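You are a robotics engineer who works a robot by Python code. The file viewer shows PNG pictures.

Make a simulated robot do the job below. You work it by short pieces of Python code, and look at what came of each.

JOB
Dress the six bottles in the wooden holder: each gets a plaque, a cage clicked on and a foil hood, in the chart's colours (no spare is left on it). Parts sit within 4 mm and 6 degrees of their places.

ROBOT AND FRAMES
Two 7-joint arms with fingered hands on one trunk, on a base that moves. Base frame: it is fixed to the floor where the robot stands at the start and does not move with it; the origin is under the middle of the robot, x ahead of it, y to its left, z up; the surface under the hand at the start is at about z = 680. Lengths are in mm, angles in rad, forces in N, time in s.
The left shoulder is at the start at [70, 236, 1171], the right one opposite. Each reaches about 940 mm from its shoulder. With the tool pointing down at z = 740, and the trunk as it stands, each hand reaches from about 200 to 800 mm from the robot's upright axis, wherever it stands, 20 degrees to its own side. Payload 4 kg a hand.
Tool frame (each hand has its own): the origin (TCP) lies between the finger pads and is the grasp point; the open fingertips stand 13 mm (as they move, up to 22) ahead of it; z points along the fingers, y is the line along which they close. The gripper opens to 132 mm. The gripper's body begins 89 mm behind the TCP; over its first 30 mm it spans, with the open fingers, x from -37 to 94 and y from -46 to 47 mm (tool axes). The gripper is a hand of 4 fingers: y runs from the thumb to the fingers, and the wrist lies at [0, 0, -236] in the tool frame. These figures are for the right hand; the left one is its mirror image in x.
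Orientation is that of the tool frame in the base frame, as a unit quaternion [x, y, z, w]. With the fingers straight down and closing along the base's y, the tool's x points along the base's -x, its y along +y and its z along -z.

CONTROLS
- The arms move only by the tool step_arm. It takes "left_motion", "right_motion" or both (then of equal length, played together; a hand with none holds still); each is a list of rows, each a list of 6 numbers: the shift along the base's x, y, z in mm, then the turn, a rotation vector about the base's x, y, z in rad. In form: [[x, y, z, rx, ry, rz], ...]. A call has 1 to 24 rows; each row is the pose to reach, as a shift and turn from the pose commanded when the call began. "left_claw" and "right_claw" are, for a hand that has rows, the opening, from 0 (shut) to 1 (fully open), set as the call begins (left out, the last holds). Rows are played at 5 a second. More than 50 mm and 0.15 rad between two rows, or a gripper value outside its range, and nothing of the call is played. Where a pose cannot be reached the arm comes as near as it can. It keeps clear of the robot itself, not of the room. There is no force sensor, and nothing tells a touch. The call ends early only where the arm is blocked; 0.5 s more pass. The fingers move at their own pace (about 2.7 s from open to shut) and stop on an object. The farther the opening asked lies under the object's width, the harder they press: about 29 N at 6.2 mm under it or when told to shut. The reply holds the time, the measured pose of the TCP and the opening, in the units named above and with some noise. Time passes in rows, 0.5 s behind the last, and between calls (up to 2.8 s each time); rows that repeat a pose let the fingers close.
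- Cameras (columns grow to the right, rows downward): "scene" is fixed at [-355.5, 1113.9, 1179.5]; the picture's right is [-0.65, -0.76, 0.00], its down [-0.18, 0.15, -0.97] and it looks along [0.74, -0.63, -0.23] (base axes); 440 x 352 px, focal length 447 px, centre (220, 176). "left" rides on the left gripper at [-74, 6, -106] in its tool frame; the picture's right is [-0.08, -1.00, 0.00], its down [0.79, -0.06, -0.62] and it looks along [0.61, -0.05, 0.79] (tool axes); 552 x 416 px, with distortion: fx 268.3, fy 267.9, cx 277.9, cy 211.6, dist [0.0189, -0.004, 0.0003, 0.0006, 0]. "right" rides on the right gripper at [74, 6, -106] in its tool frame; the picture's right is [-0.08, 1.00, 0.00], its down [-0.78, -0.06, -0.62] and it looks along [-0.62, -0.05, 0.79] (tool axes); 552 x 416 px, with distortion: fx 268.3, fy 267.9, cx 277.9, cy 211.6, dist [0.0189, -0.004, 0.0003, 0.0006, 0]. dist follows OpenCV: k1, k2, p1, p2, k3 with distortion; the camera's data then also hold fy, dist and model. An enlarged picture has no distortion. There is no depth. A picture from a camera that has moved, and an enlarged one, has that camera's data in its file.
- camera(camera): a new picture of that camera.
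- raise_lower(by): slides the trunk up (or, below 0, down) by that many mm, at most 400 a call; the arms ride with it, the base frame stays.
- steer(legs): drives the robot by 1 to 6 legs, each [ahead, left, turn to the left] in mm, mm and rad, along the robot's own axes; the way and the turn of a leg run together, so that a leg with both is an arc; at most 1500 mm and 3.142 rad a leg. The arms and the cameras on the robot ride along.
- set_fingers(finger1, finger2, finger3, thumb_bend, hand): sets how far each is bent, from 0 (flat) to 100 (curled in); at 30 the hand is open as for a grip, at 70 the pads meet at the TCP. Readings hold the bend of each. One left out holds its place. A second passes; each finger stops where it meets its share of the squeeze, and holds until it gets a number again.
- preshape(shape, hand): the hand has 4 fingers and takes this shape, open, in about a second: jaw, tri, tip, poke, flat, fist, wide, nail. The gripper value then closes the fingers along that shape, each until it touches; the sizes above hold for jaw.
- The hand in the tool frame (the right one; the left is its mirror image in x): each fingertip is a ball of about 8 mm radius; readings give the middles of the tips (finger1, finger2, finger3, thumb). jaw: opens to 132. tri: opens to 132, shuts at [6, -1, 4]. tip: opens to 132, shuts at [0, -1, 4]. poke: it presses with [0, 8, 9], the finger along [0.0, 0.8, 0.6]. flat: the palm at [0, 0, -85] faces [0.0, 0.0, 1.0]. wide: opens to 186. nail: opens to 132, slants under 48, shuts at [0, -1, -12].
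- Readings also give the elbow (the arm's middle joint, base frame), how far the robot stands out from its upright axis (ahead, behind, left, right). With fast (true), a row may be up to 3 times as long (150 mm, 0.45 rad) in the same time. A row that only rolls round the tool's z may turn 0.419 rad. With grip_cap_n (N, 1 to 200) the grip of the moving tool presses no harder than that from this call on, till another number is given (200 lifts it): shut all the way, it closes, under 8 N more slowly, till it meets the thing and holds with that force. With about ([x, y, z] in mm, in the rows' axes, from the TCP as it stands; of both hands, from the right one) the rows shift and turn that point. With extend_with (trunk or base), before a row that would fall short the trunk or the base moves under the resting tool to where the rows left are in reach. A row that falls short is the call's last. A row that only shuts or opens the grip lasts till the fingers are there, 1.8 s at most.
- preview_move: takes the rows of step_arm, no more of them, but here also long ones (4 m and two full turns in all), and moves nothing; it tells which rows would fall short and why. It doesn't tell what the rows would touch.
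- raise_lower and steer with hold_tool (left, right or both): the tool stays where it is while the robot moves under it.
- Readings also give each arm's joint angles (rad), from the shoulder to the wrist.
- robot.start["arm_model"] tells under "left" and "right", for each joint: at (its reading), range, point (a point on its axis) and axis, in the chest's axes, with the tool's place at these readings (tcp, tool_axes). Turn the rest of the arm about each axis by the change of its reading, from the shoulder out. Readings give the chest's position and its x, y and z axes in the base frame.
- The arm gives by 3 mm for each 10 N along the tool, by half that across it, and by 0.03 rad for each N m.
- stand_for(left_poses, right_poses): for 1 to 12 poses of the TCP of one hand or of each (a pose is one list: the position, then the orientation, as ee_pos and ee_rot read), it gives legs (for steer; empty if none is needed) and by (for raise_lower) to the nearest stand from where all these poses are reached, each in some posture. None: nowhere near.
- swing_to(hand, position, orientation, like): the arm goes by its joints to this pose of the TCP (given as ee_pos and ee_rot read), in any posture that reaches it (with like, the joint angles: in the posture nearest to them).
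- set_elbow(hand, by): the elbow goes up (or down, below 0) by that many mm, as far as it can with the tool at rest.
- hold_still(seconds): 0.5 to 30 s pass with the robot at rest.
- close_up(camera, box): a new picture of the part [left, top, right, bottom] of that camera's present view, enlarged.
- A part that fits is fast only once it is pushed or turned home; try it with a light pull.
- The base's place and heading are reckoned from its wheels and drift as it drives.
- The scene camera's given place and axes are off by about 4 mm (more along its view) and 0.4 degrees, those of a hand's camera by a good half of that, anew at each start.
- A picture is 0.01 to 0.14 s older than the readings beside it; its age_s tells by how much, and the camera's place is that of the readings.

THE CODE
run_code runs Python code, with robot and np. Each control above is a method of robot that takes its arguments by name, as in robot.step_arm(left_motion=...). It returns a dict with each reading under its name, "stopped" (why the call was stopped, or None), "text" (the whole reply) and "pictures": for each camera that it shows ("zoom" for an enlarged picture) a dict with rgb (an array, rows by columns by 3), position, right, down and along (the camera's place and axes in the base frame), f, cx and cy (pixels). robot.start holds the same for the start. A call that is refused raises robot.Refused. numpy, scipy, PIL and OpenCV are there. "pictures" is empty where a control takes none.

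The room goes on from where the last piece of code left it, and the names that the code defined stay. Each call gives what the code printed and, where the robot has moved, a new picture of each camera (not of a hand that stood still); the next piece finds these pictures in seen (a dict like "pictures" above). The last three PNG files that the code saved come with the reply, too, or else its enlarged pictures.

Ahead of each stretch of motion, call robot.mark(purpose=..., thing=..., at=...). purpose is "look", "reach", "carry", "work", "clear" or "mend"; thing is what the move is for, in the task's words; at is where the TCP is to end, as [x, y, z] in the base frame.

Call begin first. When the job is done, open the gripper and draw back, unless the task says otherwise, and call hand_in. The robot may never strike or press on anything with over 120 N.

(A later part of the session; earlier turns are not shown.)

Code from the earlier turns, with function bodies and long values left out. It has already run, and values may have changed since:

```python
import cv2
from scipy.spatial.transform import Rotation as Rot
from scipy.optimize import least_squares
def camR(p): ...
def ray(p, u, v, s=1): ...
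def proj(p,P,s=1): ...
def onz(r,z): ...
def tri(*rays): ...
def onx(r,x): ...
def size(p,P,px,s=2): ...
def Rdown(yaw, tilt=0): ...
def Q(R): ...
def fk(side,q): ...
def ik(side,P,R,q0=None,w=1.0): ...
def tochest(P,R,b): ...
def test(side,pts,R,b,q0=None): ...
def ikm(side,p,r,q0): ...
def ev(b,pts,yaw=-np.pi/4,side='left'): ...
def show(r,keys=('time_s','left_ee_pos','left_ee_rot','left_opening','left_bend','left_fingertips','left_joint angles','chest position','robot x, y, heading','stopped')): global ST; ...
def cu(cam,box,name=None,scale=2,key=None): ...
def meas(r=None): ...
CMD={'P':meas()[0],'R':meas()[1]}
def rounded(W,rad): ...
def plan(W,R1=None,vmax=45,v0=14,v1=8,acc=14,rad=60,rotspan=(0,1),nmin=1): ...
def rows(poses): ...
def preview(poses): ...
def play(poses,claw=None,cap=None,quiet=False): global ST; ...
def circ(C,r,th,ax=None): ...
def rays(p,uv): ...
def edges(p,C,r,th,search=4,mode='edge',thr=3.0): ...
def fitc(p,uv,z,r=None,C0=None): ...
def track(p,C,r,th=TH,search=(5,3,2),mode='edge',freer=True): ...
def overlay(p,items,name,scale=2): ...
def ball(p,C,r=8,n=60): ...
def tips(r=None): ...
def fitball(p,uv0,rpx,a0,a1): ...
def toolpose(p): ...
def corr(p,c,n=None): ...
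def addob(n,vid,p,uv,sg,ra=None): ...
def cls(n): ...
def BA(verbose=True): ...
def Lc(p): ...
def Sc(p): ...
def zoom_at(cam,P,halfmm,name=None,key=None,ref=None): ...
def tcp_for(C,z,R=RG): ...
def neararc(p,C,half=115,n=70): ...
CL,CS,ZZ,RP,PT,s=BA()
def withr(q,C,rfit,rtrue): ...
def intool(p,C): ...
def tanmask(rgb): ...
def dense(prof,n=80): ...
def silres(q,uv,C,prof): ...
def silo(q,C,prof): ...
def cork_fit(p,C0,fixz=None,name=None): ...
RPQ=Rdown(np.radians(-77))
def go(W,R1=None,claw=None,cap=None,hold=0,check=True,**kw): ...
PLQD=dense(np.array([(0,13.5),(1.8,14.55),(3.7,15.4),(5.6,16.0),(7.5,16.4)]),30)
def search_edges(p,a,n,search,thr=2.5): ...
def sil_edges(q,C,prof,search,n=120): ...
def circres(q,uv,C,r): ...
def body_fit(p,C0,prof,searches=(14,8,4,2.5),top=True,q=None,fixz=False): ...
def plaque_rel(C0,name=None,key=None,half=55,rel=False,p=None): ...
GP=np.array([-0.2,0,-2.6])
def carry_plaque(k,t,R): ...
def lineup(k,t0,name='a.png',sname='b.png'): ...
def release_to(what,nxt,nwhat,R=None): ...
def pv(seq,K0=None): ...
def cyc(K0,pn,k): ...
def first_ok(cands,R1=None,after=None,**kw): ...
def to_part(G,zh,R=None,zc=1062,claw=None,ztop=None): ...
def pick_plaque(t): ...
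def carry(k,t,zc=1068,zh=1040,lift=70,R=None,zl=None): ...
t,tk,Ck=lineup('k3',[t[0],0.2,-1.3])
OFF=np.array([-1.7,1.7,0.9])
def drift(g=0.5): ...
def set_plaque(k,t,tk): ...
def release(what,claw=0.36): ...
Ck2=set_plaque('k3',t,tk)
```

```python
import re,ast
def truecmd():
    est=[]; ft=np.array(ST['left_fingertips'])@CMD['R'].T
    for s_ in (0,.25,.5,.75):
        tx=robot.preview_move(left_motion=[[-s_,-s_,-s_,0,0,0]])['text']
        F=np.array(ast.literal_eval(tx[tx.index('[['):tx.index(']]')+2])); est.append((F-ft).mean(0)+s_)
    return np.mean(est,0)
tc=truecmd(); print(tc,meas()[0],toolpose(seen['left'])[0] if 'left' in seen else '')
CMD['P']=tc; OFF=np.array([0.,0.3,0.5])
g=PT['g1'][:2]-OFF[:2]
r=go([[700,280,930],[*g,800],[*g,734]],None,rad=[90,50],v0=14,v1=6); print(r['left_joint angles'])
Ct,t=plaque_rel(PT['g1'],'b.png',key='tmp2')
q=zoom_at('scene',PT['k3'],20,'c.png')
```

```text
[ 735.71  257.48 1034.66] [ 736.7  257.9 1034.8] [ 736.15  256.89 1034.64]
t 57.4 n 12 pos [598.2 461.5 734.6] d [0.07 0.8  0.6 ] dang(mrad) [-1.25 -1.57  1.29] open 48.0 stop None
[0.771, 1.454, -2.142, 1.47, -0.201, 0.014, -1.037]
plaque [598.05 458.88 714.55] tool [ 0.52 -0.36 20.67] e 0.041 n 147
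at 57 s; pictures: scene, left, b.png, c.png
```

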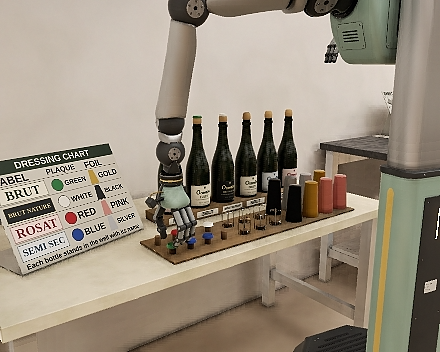

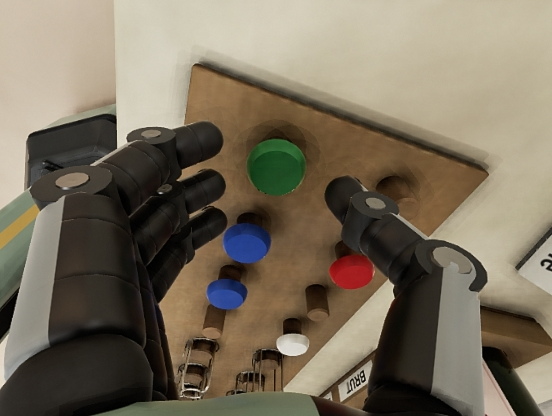

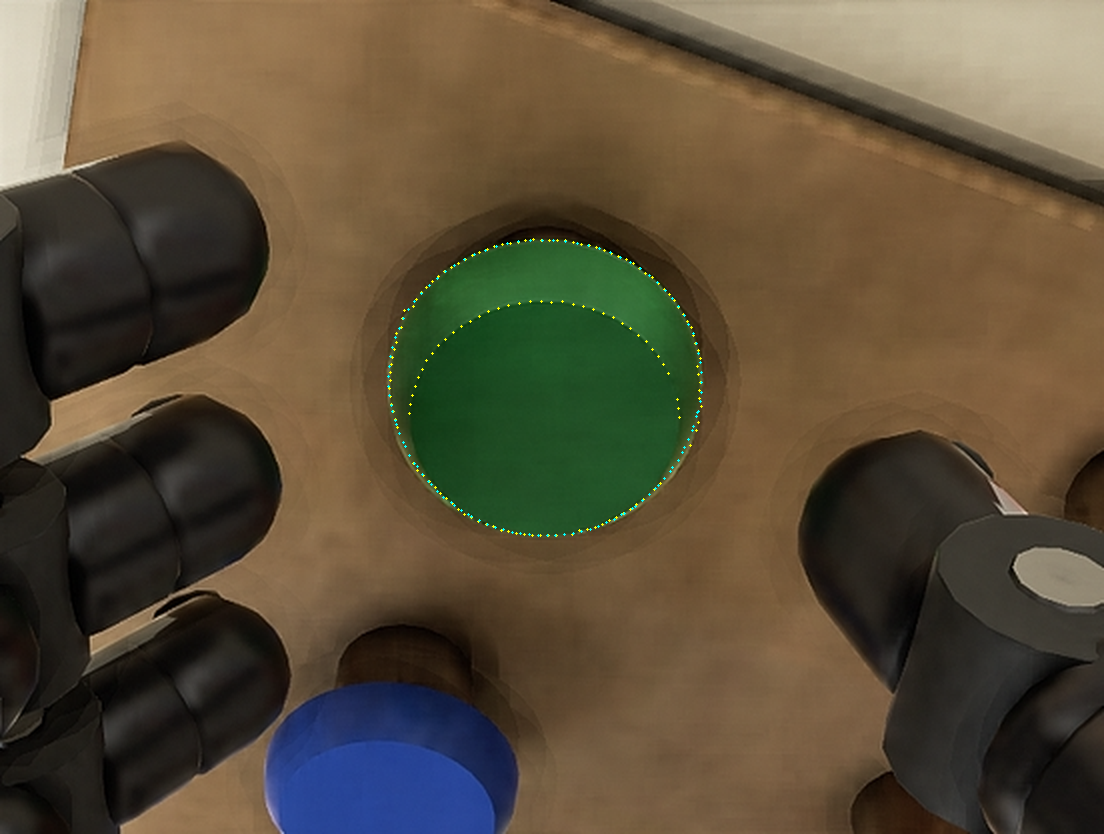

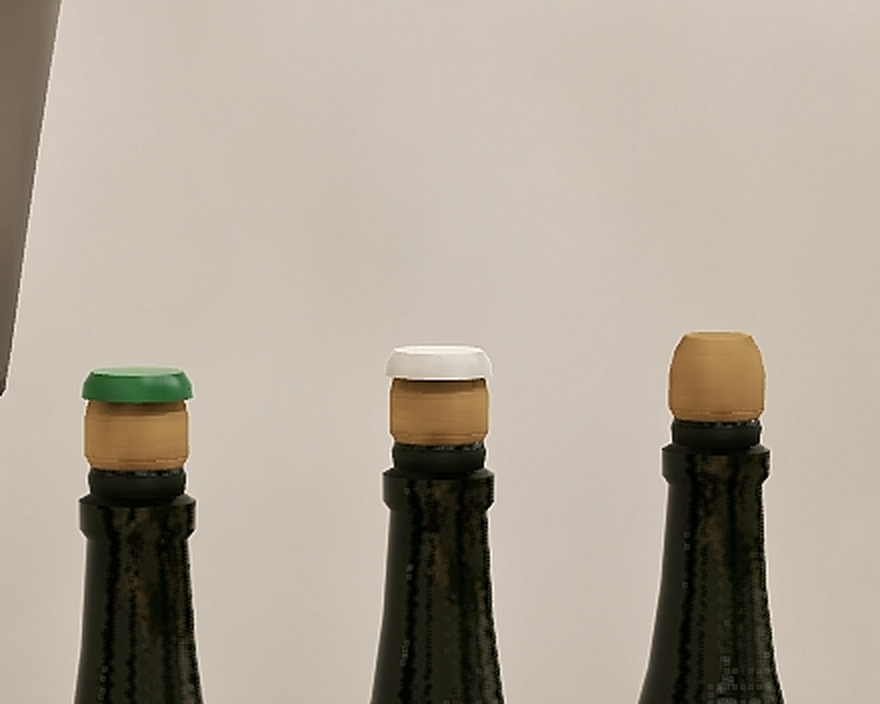

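```python
for i,k in enumerate(('k4','k5','k6')):
    ex=PT['k3']+(PT['k3']-PT['k1'])/2*(i+1); print(k,ex,PT[k]); PT[k]=ex
def carry(k,t,zc=1068,zh=1040,lift=60,R=None,zlow=880):
    K=PT[k]; P0=CMD['P'].copy(); R1=CMD['R'] if R is None else R
    h=(K-R1@np.r_[t[0],t[1],0]-OFF)[:2]; c=[]
    for f,f2,dx in [(0.5,0.9,112),(0.65,0.95,112),(0.35,0.8,112),(0.8,1.0,105)]:
        c.append(([P0+[0,0,lift],[(P0[0]+K[0]-dx)/2+5,P0[1]+(K[1]-P0[1])*f,zlow],[K[0]-dx,P0[1]+(K[1]-P0[1])*f2,zc-3],[*h,zc+2],[*h,zh]],[35,120,70,22]))
    r=play(first_ok(c,R,v0=7,acc=11,v1=5,rotspan=(0.25,0.8))); print(r['left_joint angles'],r['chest position']); return r
GP=np.array([-0.3,0,-2.2])
t=pick_plaque(t-RPQ.T@drift())
robot.mark(purpose='carry',thing='green plaque onto the cork of the BRUT bottle, fourth from left',at=[*PT['k4'][:2],1026])
carry('k4',[t[0],0.1])
t,tk,Ck=lineup('k4',[t[0],0.1,-1.0])
```

```text
k4 [ 844.41  -45.06 1027.  ] [ 839.82  -40.03 1027.09]
k5 [ 839.68 -156.85 1027.  ] [ 833.95 -149.92 1027.09]
k6 [ 834.95 -268.63 1027.  ] [ 828.47 -259.42 1027.09]
t 58.6 n 3 pos [598.3 461.8 711.9] d [-0.4   1.57  0.72] dang(mrad) [0.   0.   1.29] open 48.0 stop None
plaque [598.66 459.45 715.56] tool [ 0.43 -0.57 -2.8 ] e 0.047 n 147
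t 60.5 n 1 pos [598.6 461.5 711.9] d [-0.1   1.27  0.72] dang(mrad) [0.   0.   1.29] open 25.6 stop None
[[-23.1, 17.8, 3.9], [-0.2, 24.2, 6.7], [23.5, 18.7, 3.8], [0.5, -20.4, 2.5]]
plaque [595.4  458.78 716.3 ] tool [-0.03  3.   -3.52] e 0.067 n 141
t 65.7 n 21 pos [ 845.4  -45.5 1040.6] d [ 0.88 -0.13  0.6 ] dang(mrad) [ 1.25  1.57 -1.52] open 24.9 stop None
[1.847, 0.565, -2.058, 1.777, -1.196, 0.157, 0.086] [293.5, -92.2, 1382.8]
plaque [ 846.73  -51.88 1031.24] tool [ 5.36 -0.47 10.37] e 0.173 n 55
cork [ 845.6   -44.67 1026.57] tool [-1.92 -0.98 15.04] n 416 e 0.08
cork minus plaque (tool) [-7.28 -0.52  4.68]
at 66 s; pictures: scene, left, c.png, a.png, b.png
```

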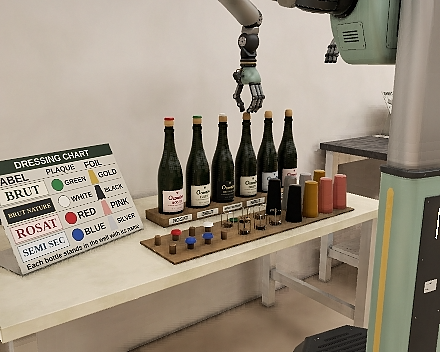

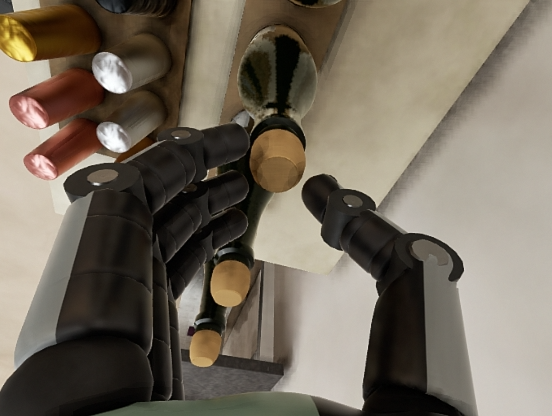

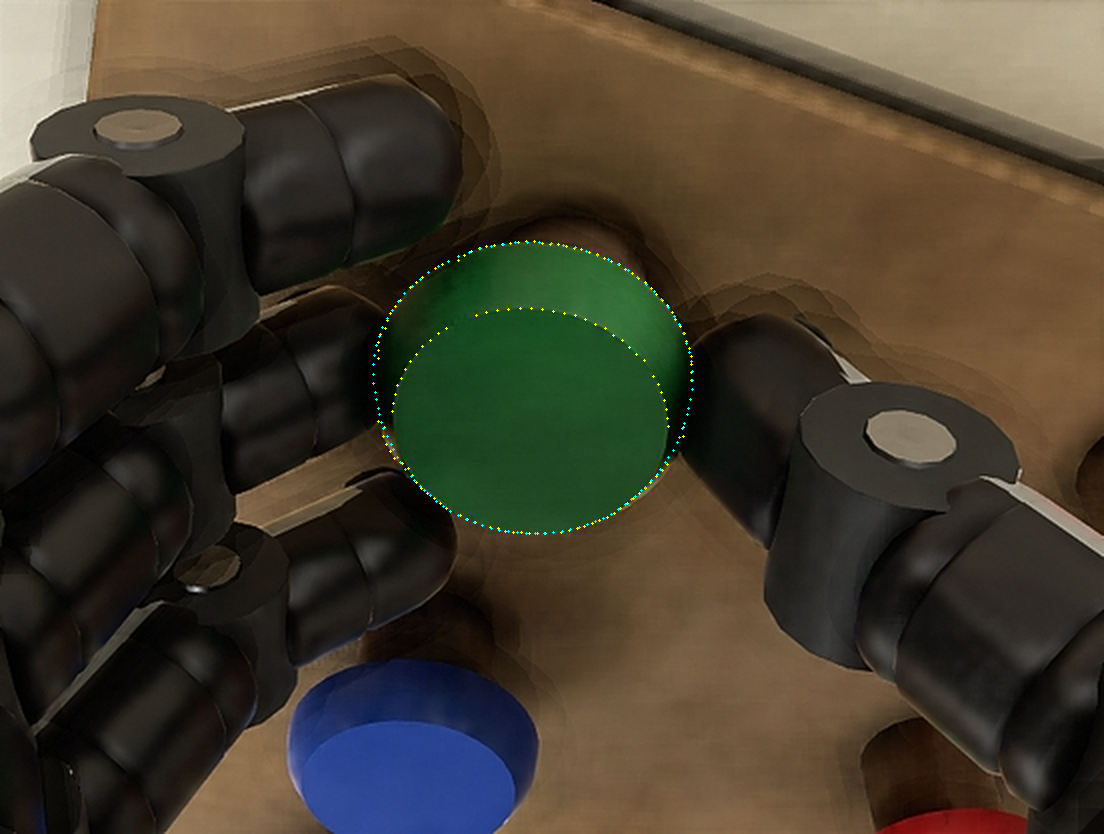

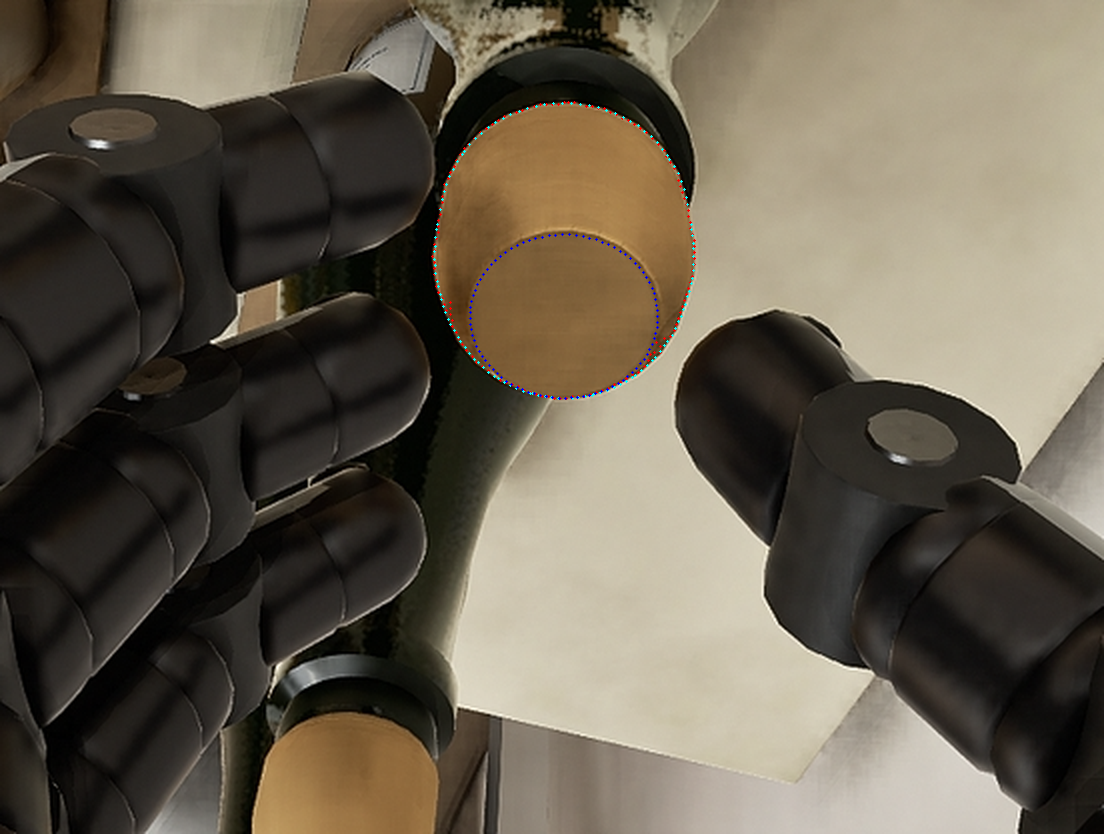

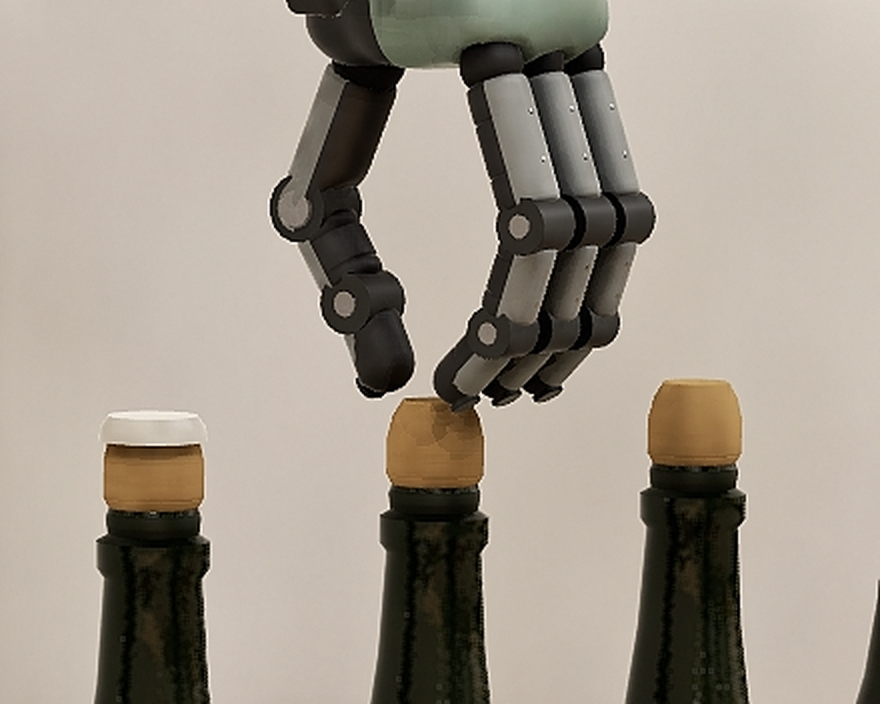

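```python
def greenblobs(rgb,minpx=2):
    h=cv2.cvtColor(rgb,cv2.COLOR_RGB2HSV); m=((h[...,0]>50)&(h[...,0]<80)&(h[...,1]>110)&(h[...,2]>50)).astype(np.uint8)
    n,l,st,c=cv2.connectedComponentsWithStats(m); return [(c[i].round(0).tolist(),int(st[i,4])) for i in range(1,n) if st[i,4]>=minpx]
for cam in ('scene','left','right'):
    p=robot.camera(camera=cam)['pictures'][cam]; print(cam,greenblobs(p['rgb']))
cu('scene',[125,180,265,292],'a.png'); cu('scene',[220,150,380,278],'b.png'); cu('scene',[100,220,440,352],'c.png')
```

```text
scene [([57.0, 184.0], 83), ([232.0, 219.0], 2), ([236.0, 219.0], 3)]
left []
right []
at 66 s; pictures: a.png, b.png, c.png
```

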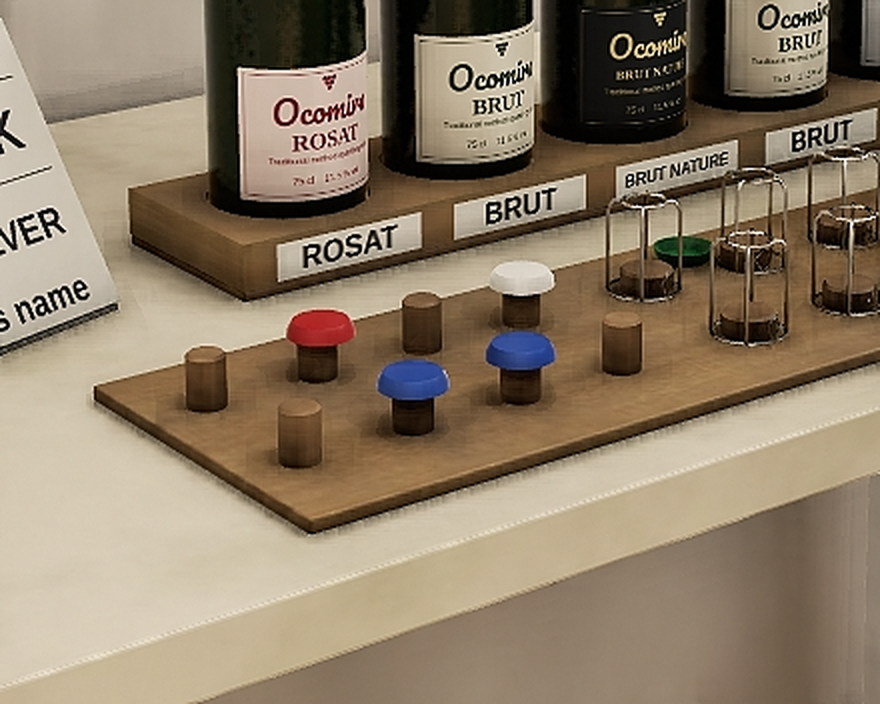

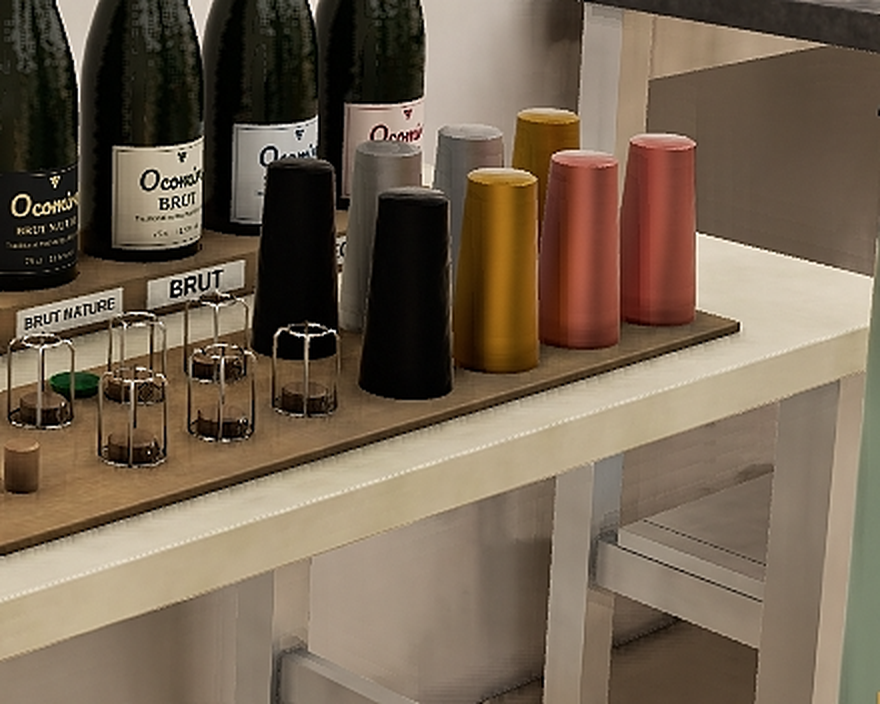

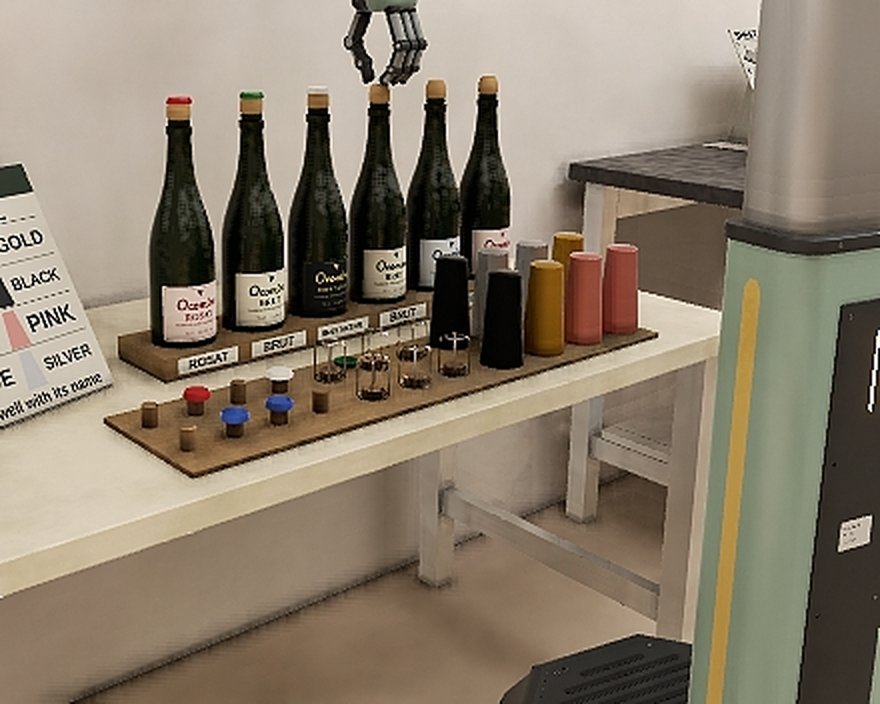

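```python
PT['k4']=np.r_[Ck[:2],1027]
pg=zoom_at('scene',[697,150,692],20,'a.png',key='Sgreen')
robot.mark(purpose='reach',thing='blue plaque on the tray',at=[*PT['b2'][:2],714])
r=robot.preshape(shape='tip',hand='left'); show(r,('left_opening','left_bend','left_fingertips','left_ee_pos'))
def to_part(G,zh,R=None,zc=1062,claw=None,ztop=None,zlow=900):
    P0=CMD['P'].copy(); g=np.array(G[:2])-OFF[:2]; c=[]
    for f,f2,dx in [(0.12,0.5,108),(0.05,0.35,108),(0.2,0.65,108),(0.0,0.2,108)]:
        W=[[P0[0],P0[1],zc+4],[P0[0]-dx,P0[1]+(g[1]-P0[1])*f,zc-5],[(P0[0]-dx+g[0])/2+5,P0[1]+(g[1]-P0[1])*f2,zlow],[*g,ztop or zh+60],[*g,zh]]
        c.append((W,[18,70,120,45]))
    r=play(first_ok(c,R,v0=12,v1=6,rotspan=(0.15,0.8)),claw=claw); print(r['left_joint angles'],r['chest position']); return r
r=to_part(PT['b2'],735,claw=0.36); show(r,('left_bend','left_fingertips'))
Ct,t=plaque_rel(PT['b2'],'b.png',key='tmp2')
q=zoom_at('scene',PT['b2']+[-20,0,30],80,'c.png')
```

```text
left_opening 131.9
left_bend [6.0, 31.0, 9.0, 32.0]
left_fingertips [[-23.9, 97.5, -6.9], [0.2, 73.5, 5.5], [23.1, 94.7, -5.5], [-0.1, -71.7, 5.2]]
left_ee_pos [845.4, -45.6, 1040.7]
t 70.9 n 18 pos [594.8 343.3 734.1] d [ 0.43  2.11 -0.9 ] dang(mrad) [ 0.    0.   -1.52] open 47.4 stop None
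[0.885, 1.401, -2.189, 1.752, -0.283, -0.283, -0.916] [292.9, -90.9, 1382.3]
left_bend [1.0, 56.0, 4.0, 55.0]
left_fingertips [[-23.3, 103.1, -11.7], [0.1, 30.8, 5.3], [23.5, 99.4, -9.0], [0.1, -33.2, 2.9]]
plaque [595.14 341.11 715.46] tool [ 1.63  0.27 20.94] e 0.048 n 142
at 71 s; pictures: scene, left, a.png, b.png, c.png
```

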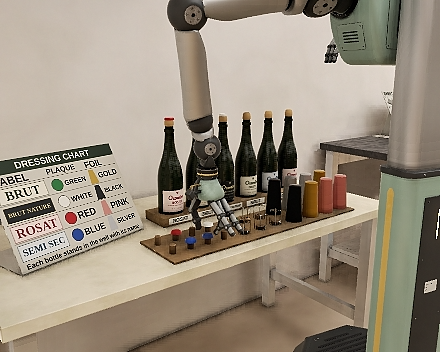

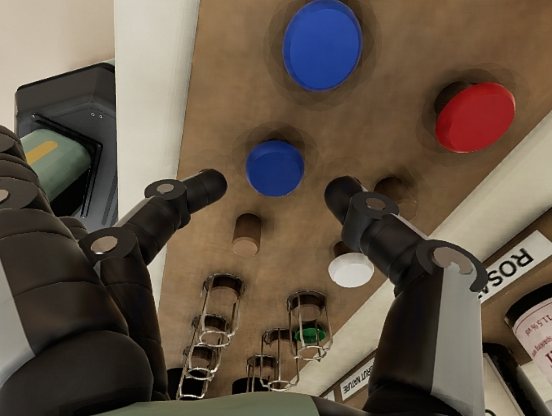

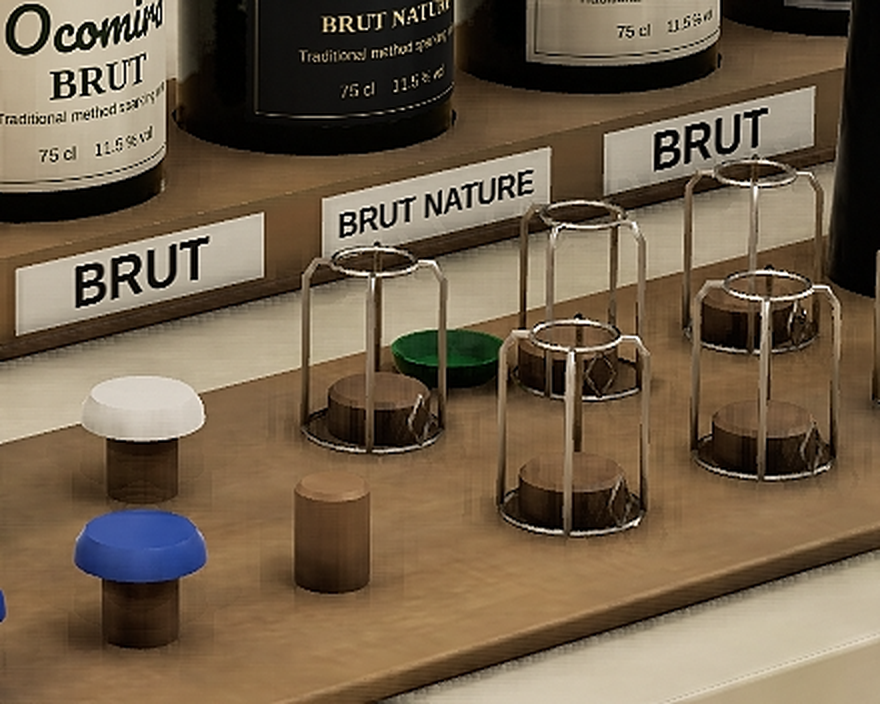

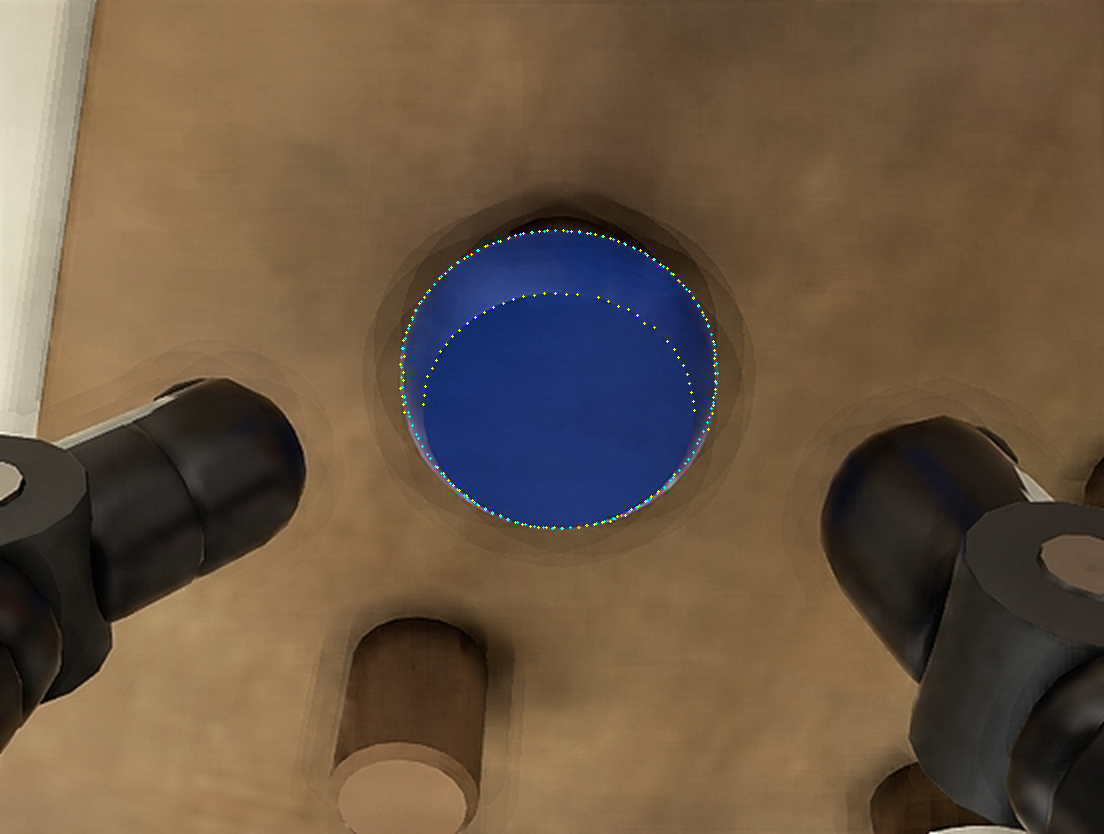

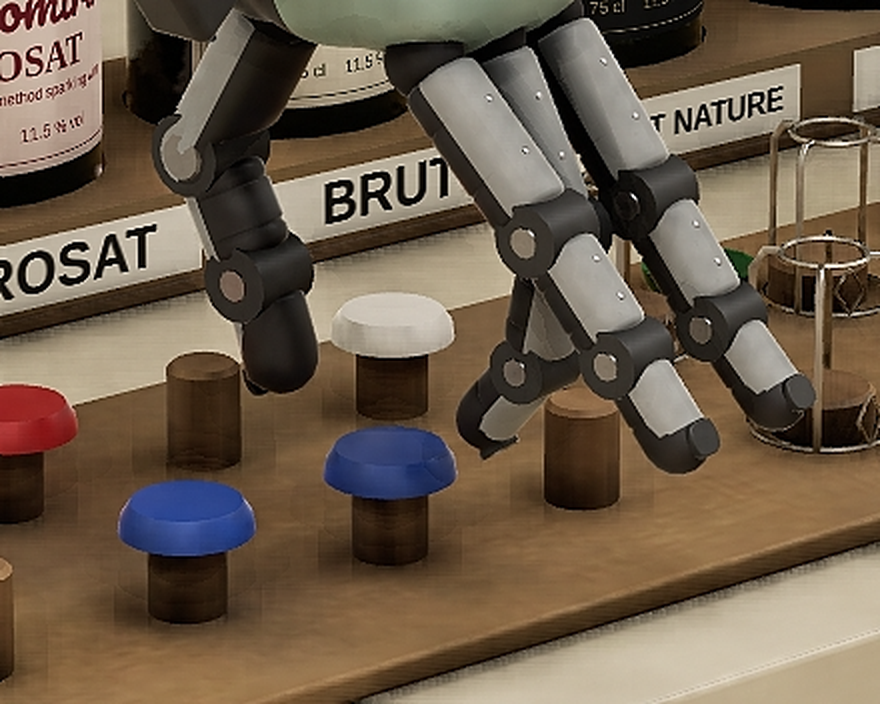

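```python
cu('left',[240,280,360,370],None,key='L9green')
GP=np.array([-0.1,-0.3,-0.9])
def pick_plaque(t):
    R=CMD['R']; r=play(plan([CMD['P']+R@(t-GP)-drift()],v0=10,v1=4,acc=5))
    Ct,t=plaque_rel(GP,None,rel=True)
    P=CMD['P'].copy(); e=t-np.array([0,0,-0.6])
    assert abs(e[0])<3 and abs(e[1])<3 and abs(e[2])<3
    if abs(e[0])>1.0 or abs(e[2])>0.8:
        play([(P+R@e,R)]); Ct,t=plaque_rel(GP,None,rel=True)
    r=play([(CMD['P'].copy(),R)],claw=0,cap=8); print(r['left_fingertips'])
    Ct,t=plaque_rel(t,'c.png',rel=True)
    assert abs(t[0])<2.2 and -2.2<t[2]<1.5 and 22<r['left_opening']<34
    return t
t=pick_plaque(t)
robot.mark(purpose='carry',thing='blue plaque onto the cork of the SEMI SEC bottle',at=[*PT['k5'][:2],1027])
r=play(plan([CMD['P']+[0,0,35]],v0=6,acc=8,v1=14)); print(r['left_fingertips'])
Ct,t=plaque_rel(t,'a.png',rel=True)
q=zoom_at('scene',Ct,20,'b.png')
```

```text
t 72.0 n 3 pos [594.3 339.8 712.9] d [-0.12 -0.48  0.44] dang(mrad) [ 0.    0.   -0.27] open 47.4 stop None
plaque [594.59 339.84 715.2 ] tool [-0.23  0.   -1.39] e 0.045 n 139
t 73.7 n 1 pos [593.9 341.  713.5] d [-0.52  0.72  1.04] dang(mrad) [-1.57  1.25 -1.52] open 25.4 stop None
[[-22.6, 93.9, -5.0], [0.5, 15.5, 2.9], [22.8, 90.3, -2.2], [0.8, -19.9, 2.3]]
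plaque [593.79 339.39 715.05] tool [ 0.38 -1.54 -2.09] e 0.134 n 125
t 75.0 n 4 pos [594.5 341.7 746. ] d [ 0.08  1.42 -1.46] dang(mrad) [ 0.    0.   -1.52] open 8.8 stop None
[[-22.8, 82.0, 1.9], [0.1, 4.1, 2.3], [22.3, 83.1, 0.8], [-0.2, -12.3, 1.3]]
plaque [595.66 343.18 751.55] tool [-1.85 -1.61 -4.04] e 0.210 n 50
at 75 s; pictures: scene, left, c.png, a.png, b.png
```

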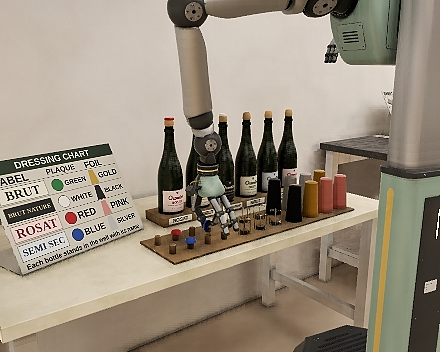

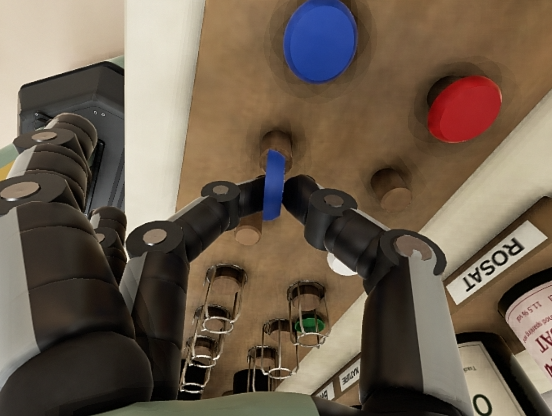

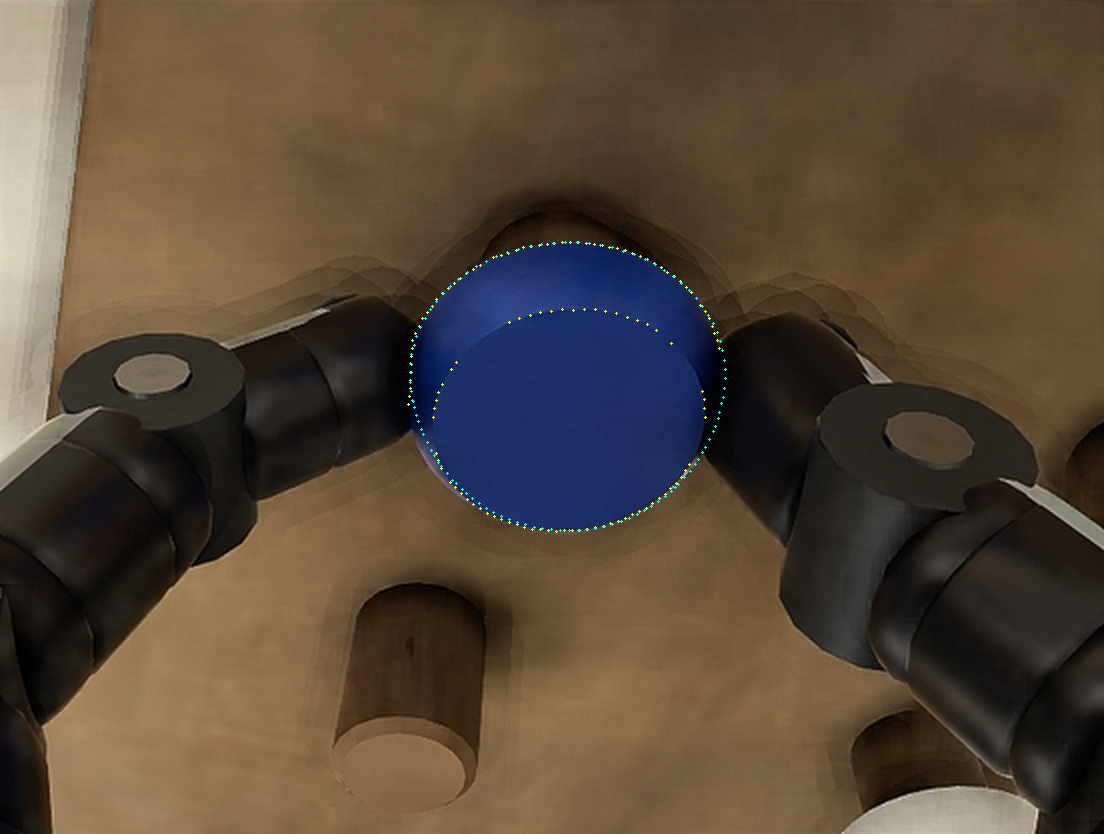

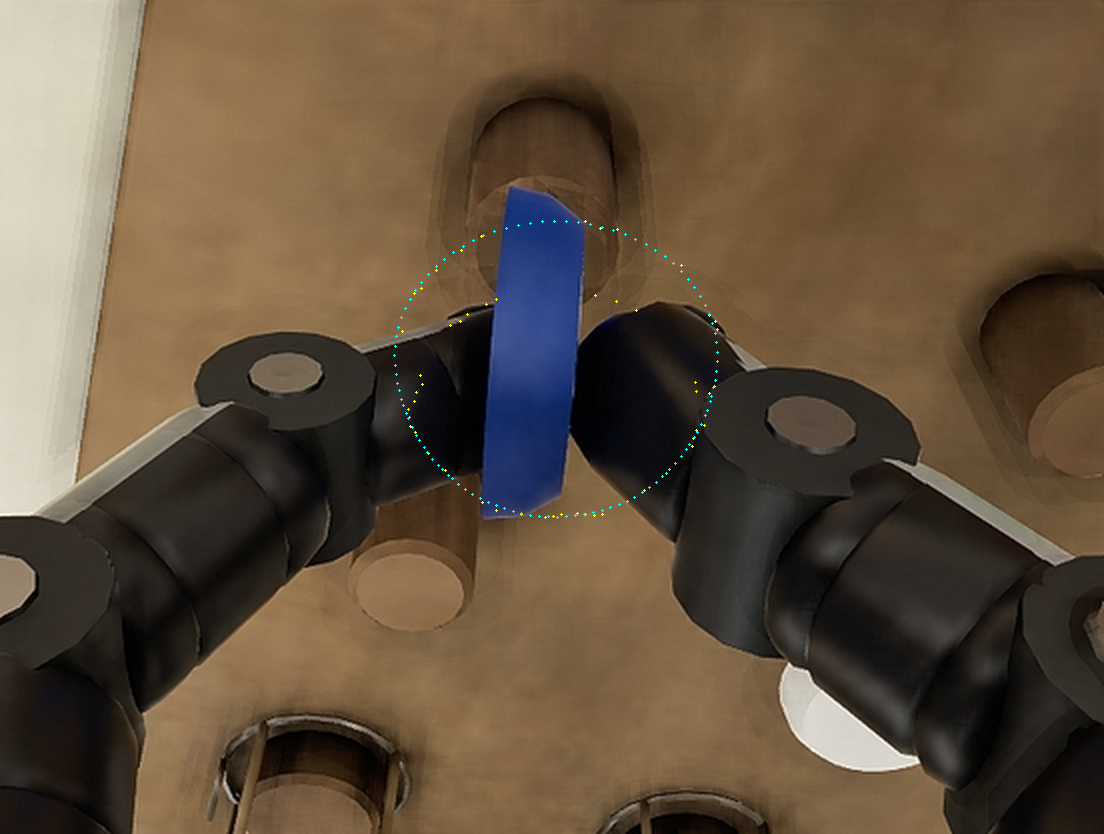

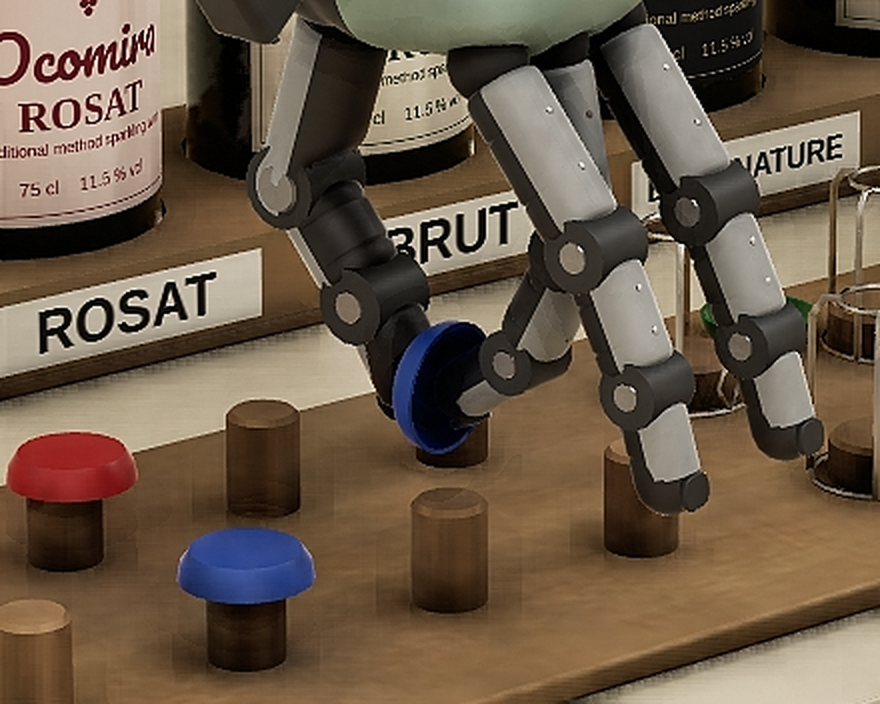

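```python
def axrot(n):
    n=np.array(n,float); n/=np.linalg.norm(n); a=np.cross([0,0,1.],n); s=np.linalg.norm(a)
    return Rot.from_rotvec(a/s*np.arctan2(s,n[2])).as_matrix() if s>1e-9 else (np.eye(3) if n[2]>0 else np.diag([1.,-1,-1]))
def localcam(q,C,n):
    A=axrot(n); w=dict(q); w['position']=A.T@(np.array(q['position'])-C)
    for k in ('right','down','along'): w[k]=A.T@np.array(q[k])
    return w
def hullres(q,uv,C,n,prof):
    h=silo(localcam(q,C,n),np.zeros(3),prof).astype(np.float32).reshape(-1,1,2)
    D=float((C-q['position'])@q['along'])
    return np.array([-cv2.pointPolygonTest(h,(float(u),float(v)),True) for u,v in uv])*D/q['f']
def colourpts(p,col,near=None):
    h=cv2.cvtColor(p['rgb'],cv2.COLOR_RGB2HSV); H=h[...,0].astype(int)
    m={'blue':(H>100)&(H<130)&(h[...,1]>90)&(h[...,2]>25),'green':(H>45)&(H<85)&(h[...,1]>80)&(h[...,2]>22),'red':((H<6)|(H>168))&(h[...,1]>140)&(h[...,2]>40)}[col].astype(np.uint8)
    m=cv2.morphologyEx(m,cv2.MORPH_OPEN,np.ones((2,2),np.uint8))
    n,l,st,c=cv2.connectedComponentsWithStats(m); ids=[i for i in range(1,n) if st[i,4]>60]
    i=min(ids,key=lambda i:np.linalg.norm(c[i]-near)); cs,_=cv2.findContours((l==i).astype(np.uint8),cv2.RETR_EXTERNAL,cv2.CHAIN_APPROX_NONE)
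    return np.concatenate([c[:,0] for c in cs]).astype(float)+.5
def pose_fit(views,C0,n0,col,prof=PLQD,names=('a.png','b.png')):
    U=[colourpts(q,col,proj(q,C0)[0])[::3] for q in views]; A0=axrot(n0)
    nn=lambda x:A0@np.array([x[3]/30,x[4]/30,1])/np.linalg.norm([x[3]/30,x[4]/30,1])
    x=np.r_[C0,0,0]
    for fs in (2,0.6,0.25):
        s=least_squares(lambda x:np.concatenate([hullres(q,u,x[:3],nn(x),prof)+0.1 for q,u in zip(views,U)]),x,loss='cauchy',f_scale=fs,diff_step=None,x_scale=1.0,jac=lambda x:np.stack([(np.concatenate([hullres(q,u,(x+d)[:3],nn(x+d),prof)-hullres(q,u,(x-d)[:3],nn(x-d),prof) for q,u in zip(views,U)]))/0.1 for d in np.eye(5)*0.05],1),max_nfev=25); x=s.x
    for q,u,nm in zip(views,U,names):
        if nm: overlay(q,[(u,(255,255,0)),(silo(localcam(q,x[:3],nn(x)),np.zeros(3),prof),(0,255,255))],nm)
    return x[:3],nn(x),float(np.median(abs(s.fun)))
P,R=meas(); pl=zoom_at('left',P,45); psn=zoom_at('scene',P,20)
C,n,e=pose_fit([Lc(pl),Sc(psn)],P+R@np.array([0,-4,2.]),R@np.array([0,-1,0.]),'blue')
P,R=toolpose(pl); print('top centre in tool',R.T@(C-P),'normal in tool',R.T@n,e)
```

```text
top centre in tool [-3.65 -2.72  2.42] normal in tool [ 0.03 -1.    0.  ] 0.15609523818554355
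at 75 s; pictures: a.png, b.png
```

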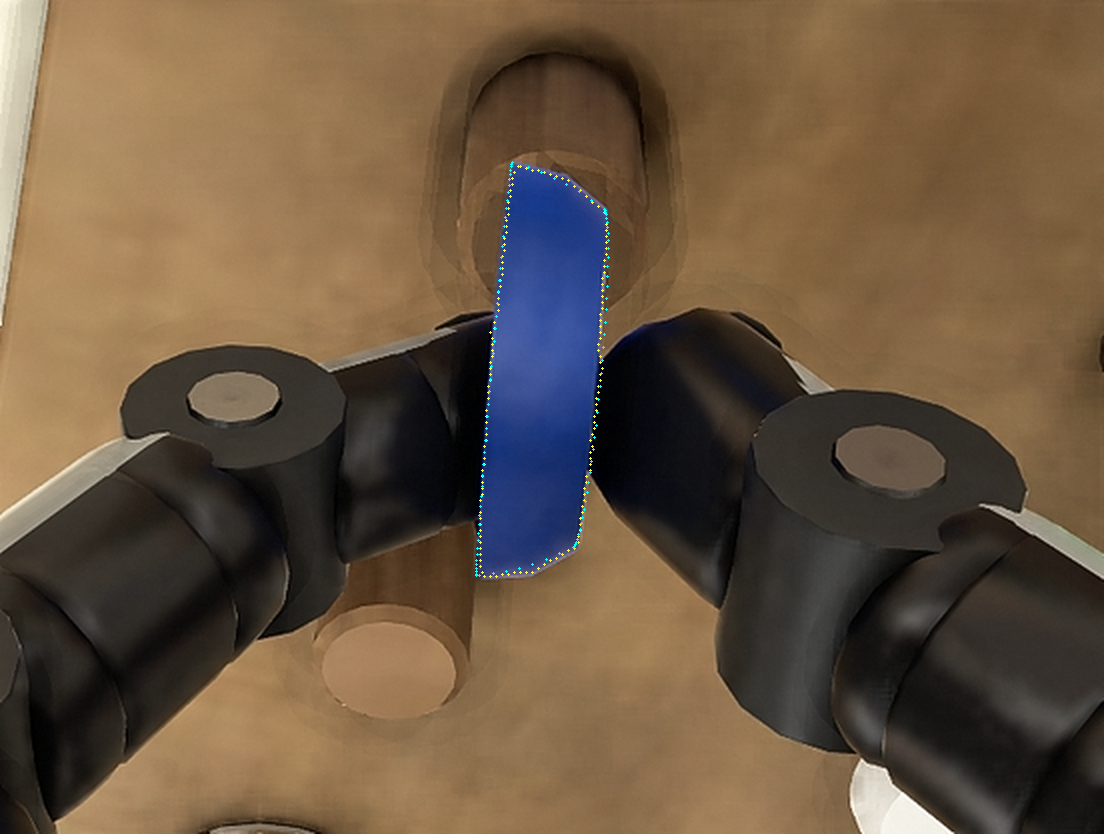

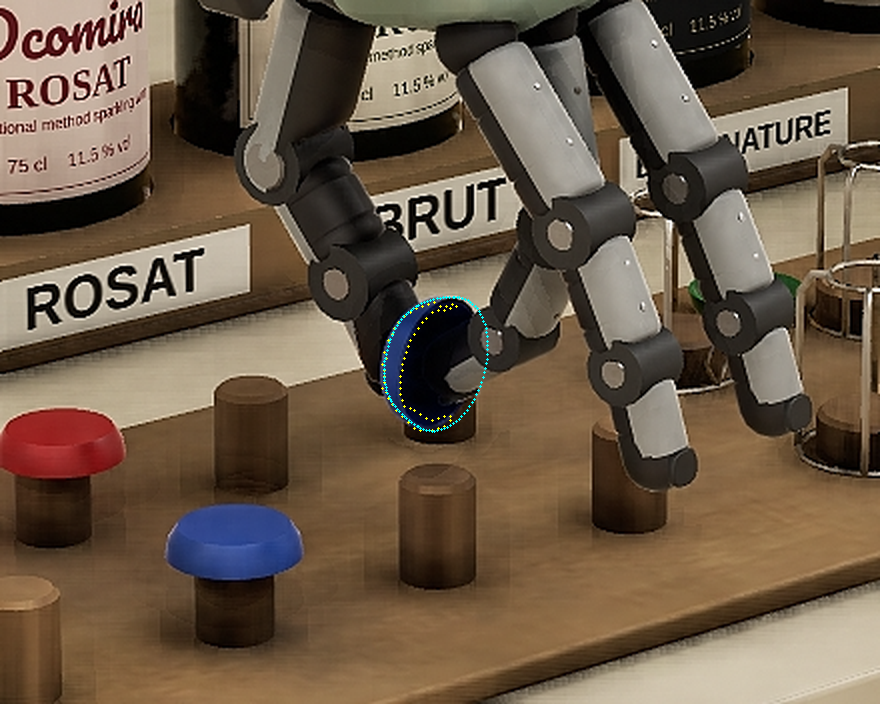

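```python
PLQD=dense(np.array([(0,13.5),(3.3,15.8),(7.5,16.4)]),31)
R92=Rdown(np.radians(-92))
robot.mark(purpose='mend',thing='blue plaque that rolled onto its edge: lay it upright on the tray',at=[647,312,706])
r=go([[647,311.7,750],[647,311.7,708]],R92,rad=20,v0=10,v1=4,acc=7,rotspan=(0,0.6)); print(r['left_fingertips'])
P,R=meas(); pl=zoom_at('left',P,60,'c.png'); psn=zoom_at('scene',P,20)
C,n,e=pose_fit([Lc(pl),Sc(psn)],P+R@np.array([-3.6,-2.7,2.4]),R@np.array([0,-1,0.]),'blue',prof=PLQD,names=(None,'b.png'))
P,R=toolpose(pl); print(C,'top centre in tool',R.T@(C-P),'normal in tool',R.T@n,e)
```

```text
t 76.8 n 7 pos [647.4 312.1 707.7] d [ 0.4  0.4 -0.3] dang(mrad) [ 4.22 -1.49 -1.86] open 5.1 stop None
[[-22.7, 78.2, 2.7], [-0.2, 4.6, 3.0], [22.9, 78.0, 3.7], [0.2, -10.7, 1.8]]
[649.92 314.35 704.17] top centre in tool [-2.72 -2.88  4.03] normal in tool [-0.02 -1.   -0.07] 0.1226588014042487
at 77 s; pictures: scene, left, c.png, b.png
```

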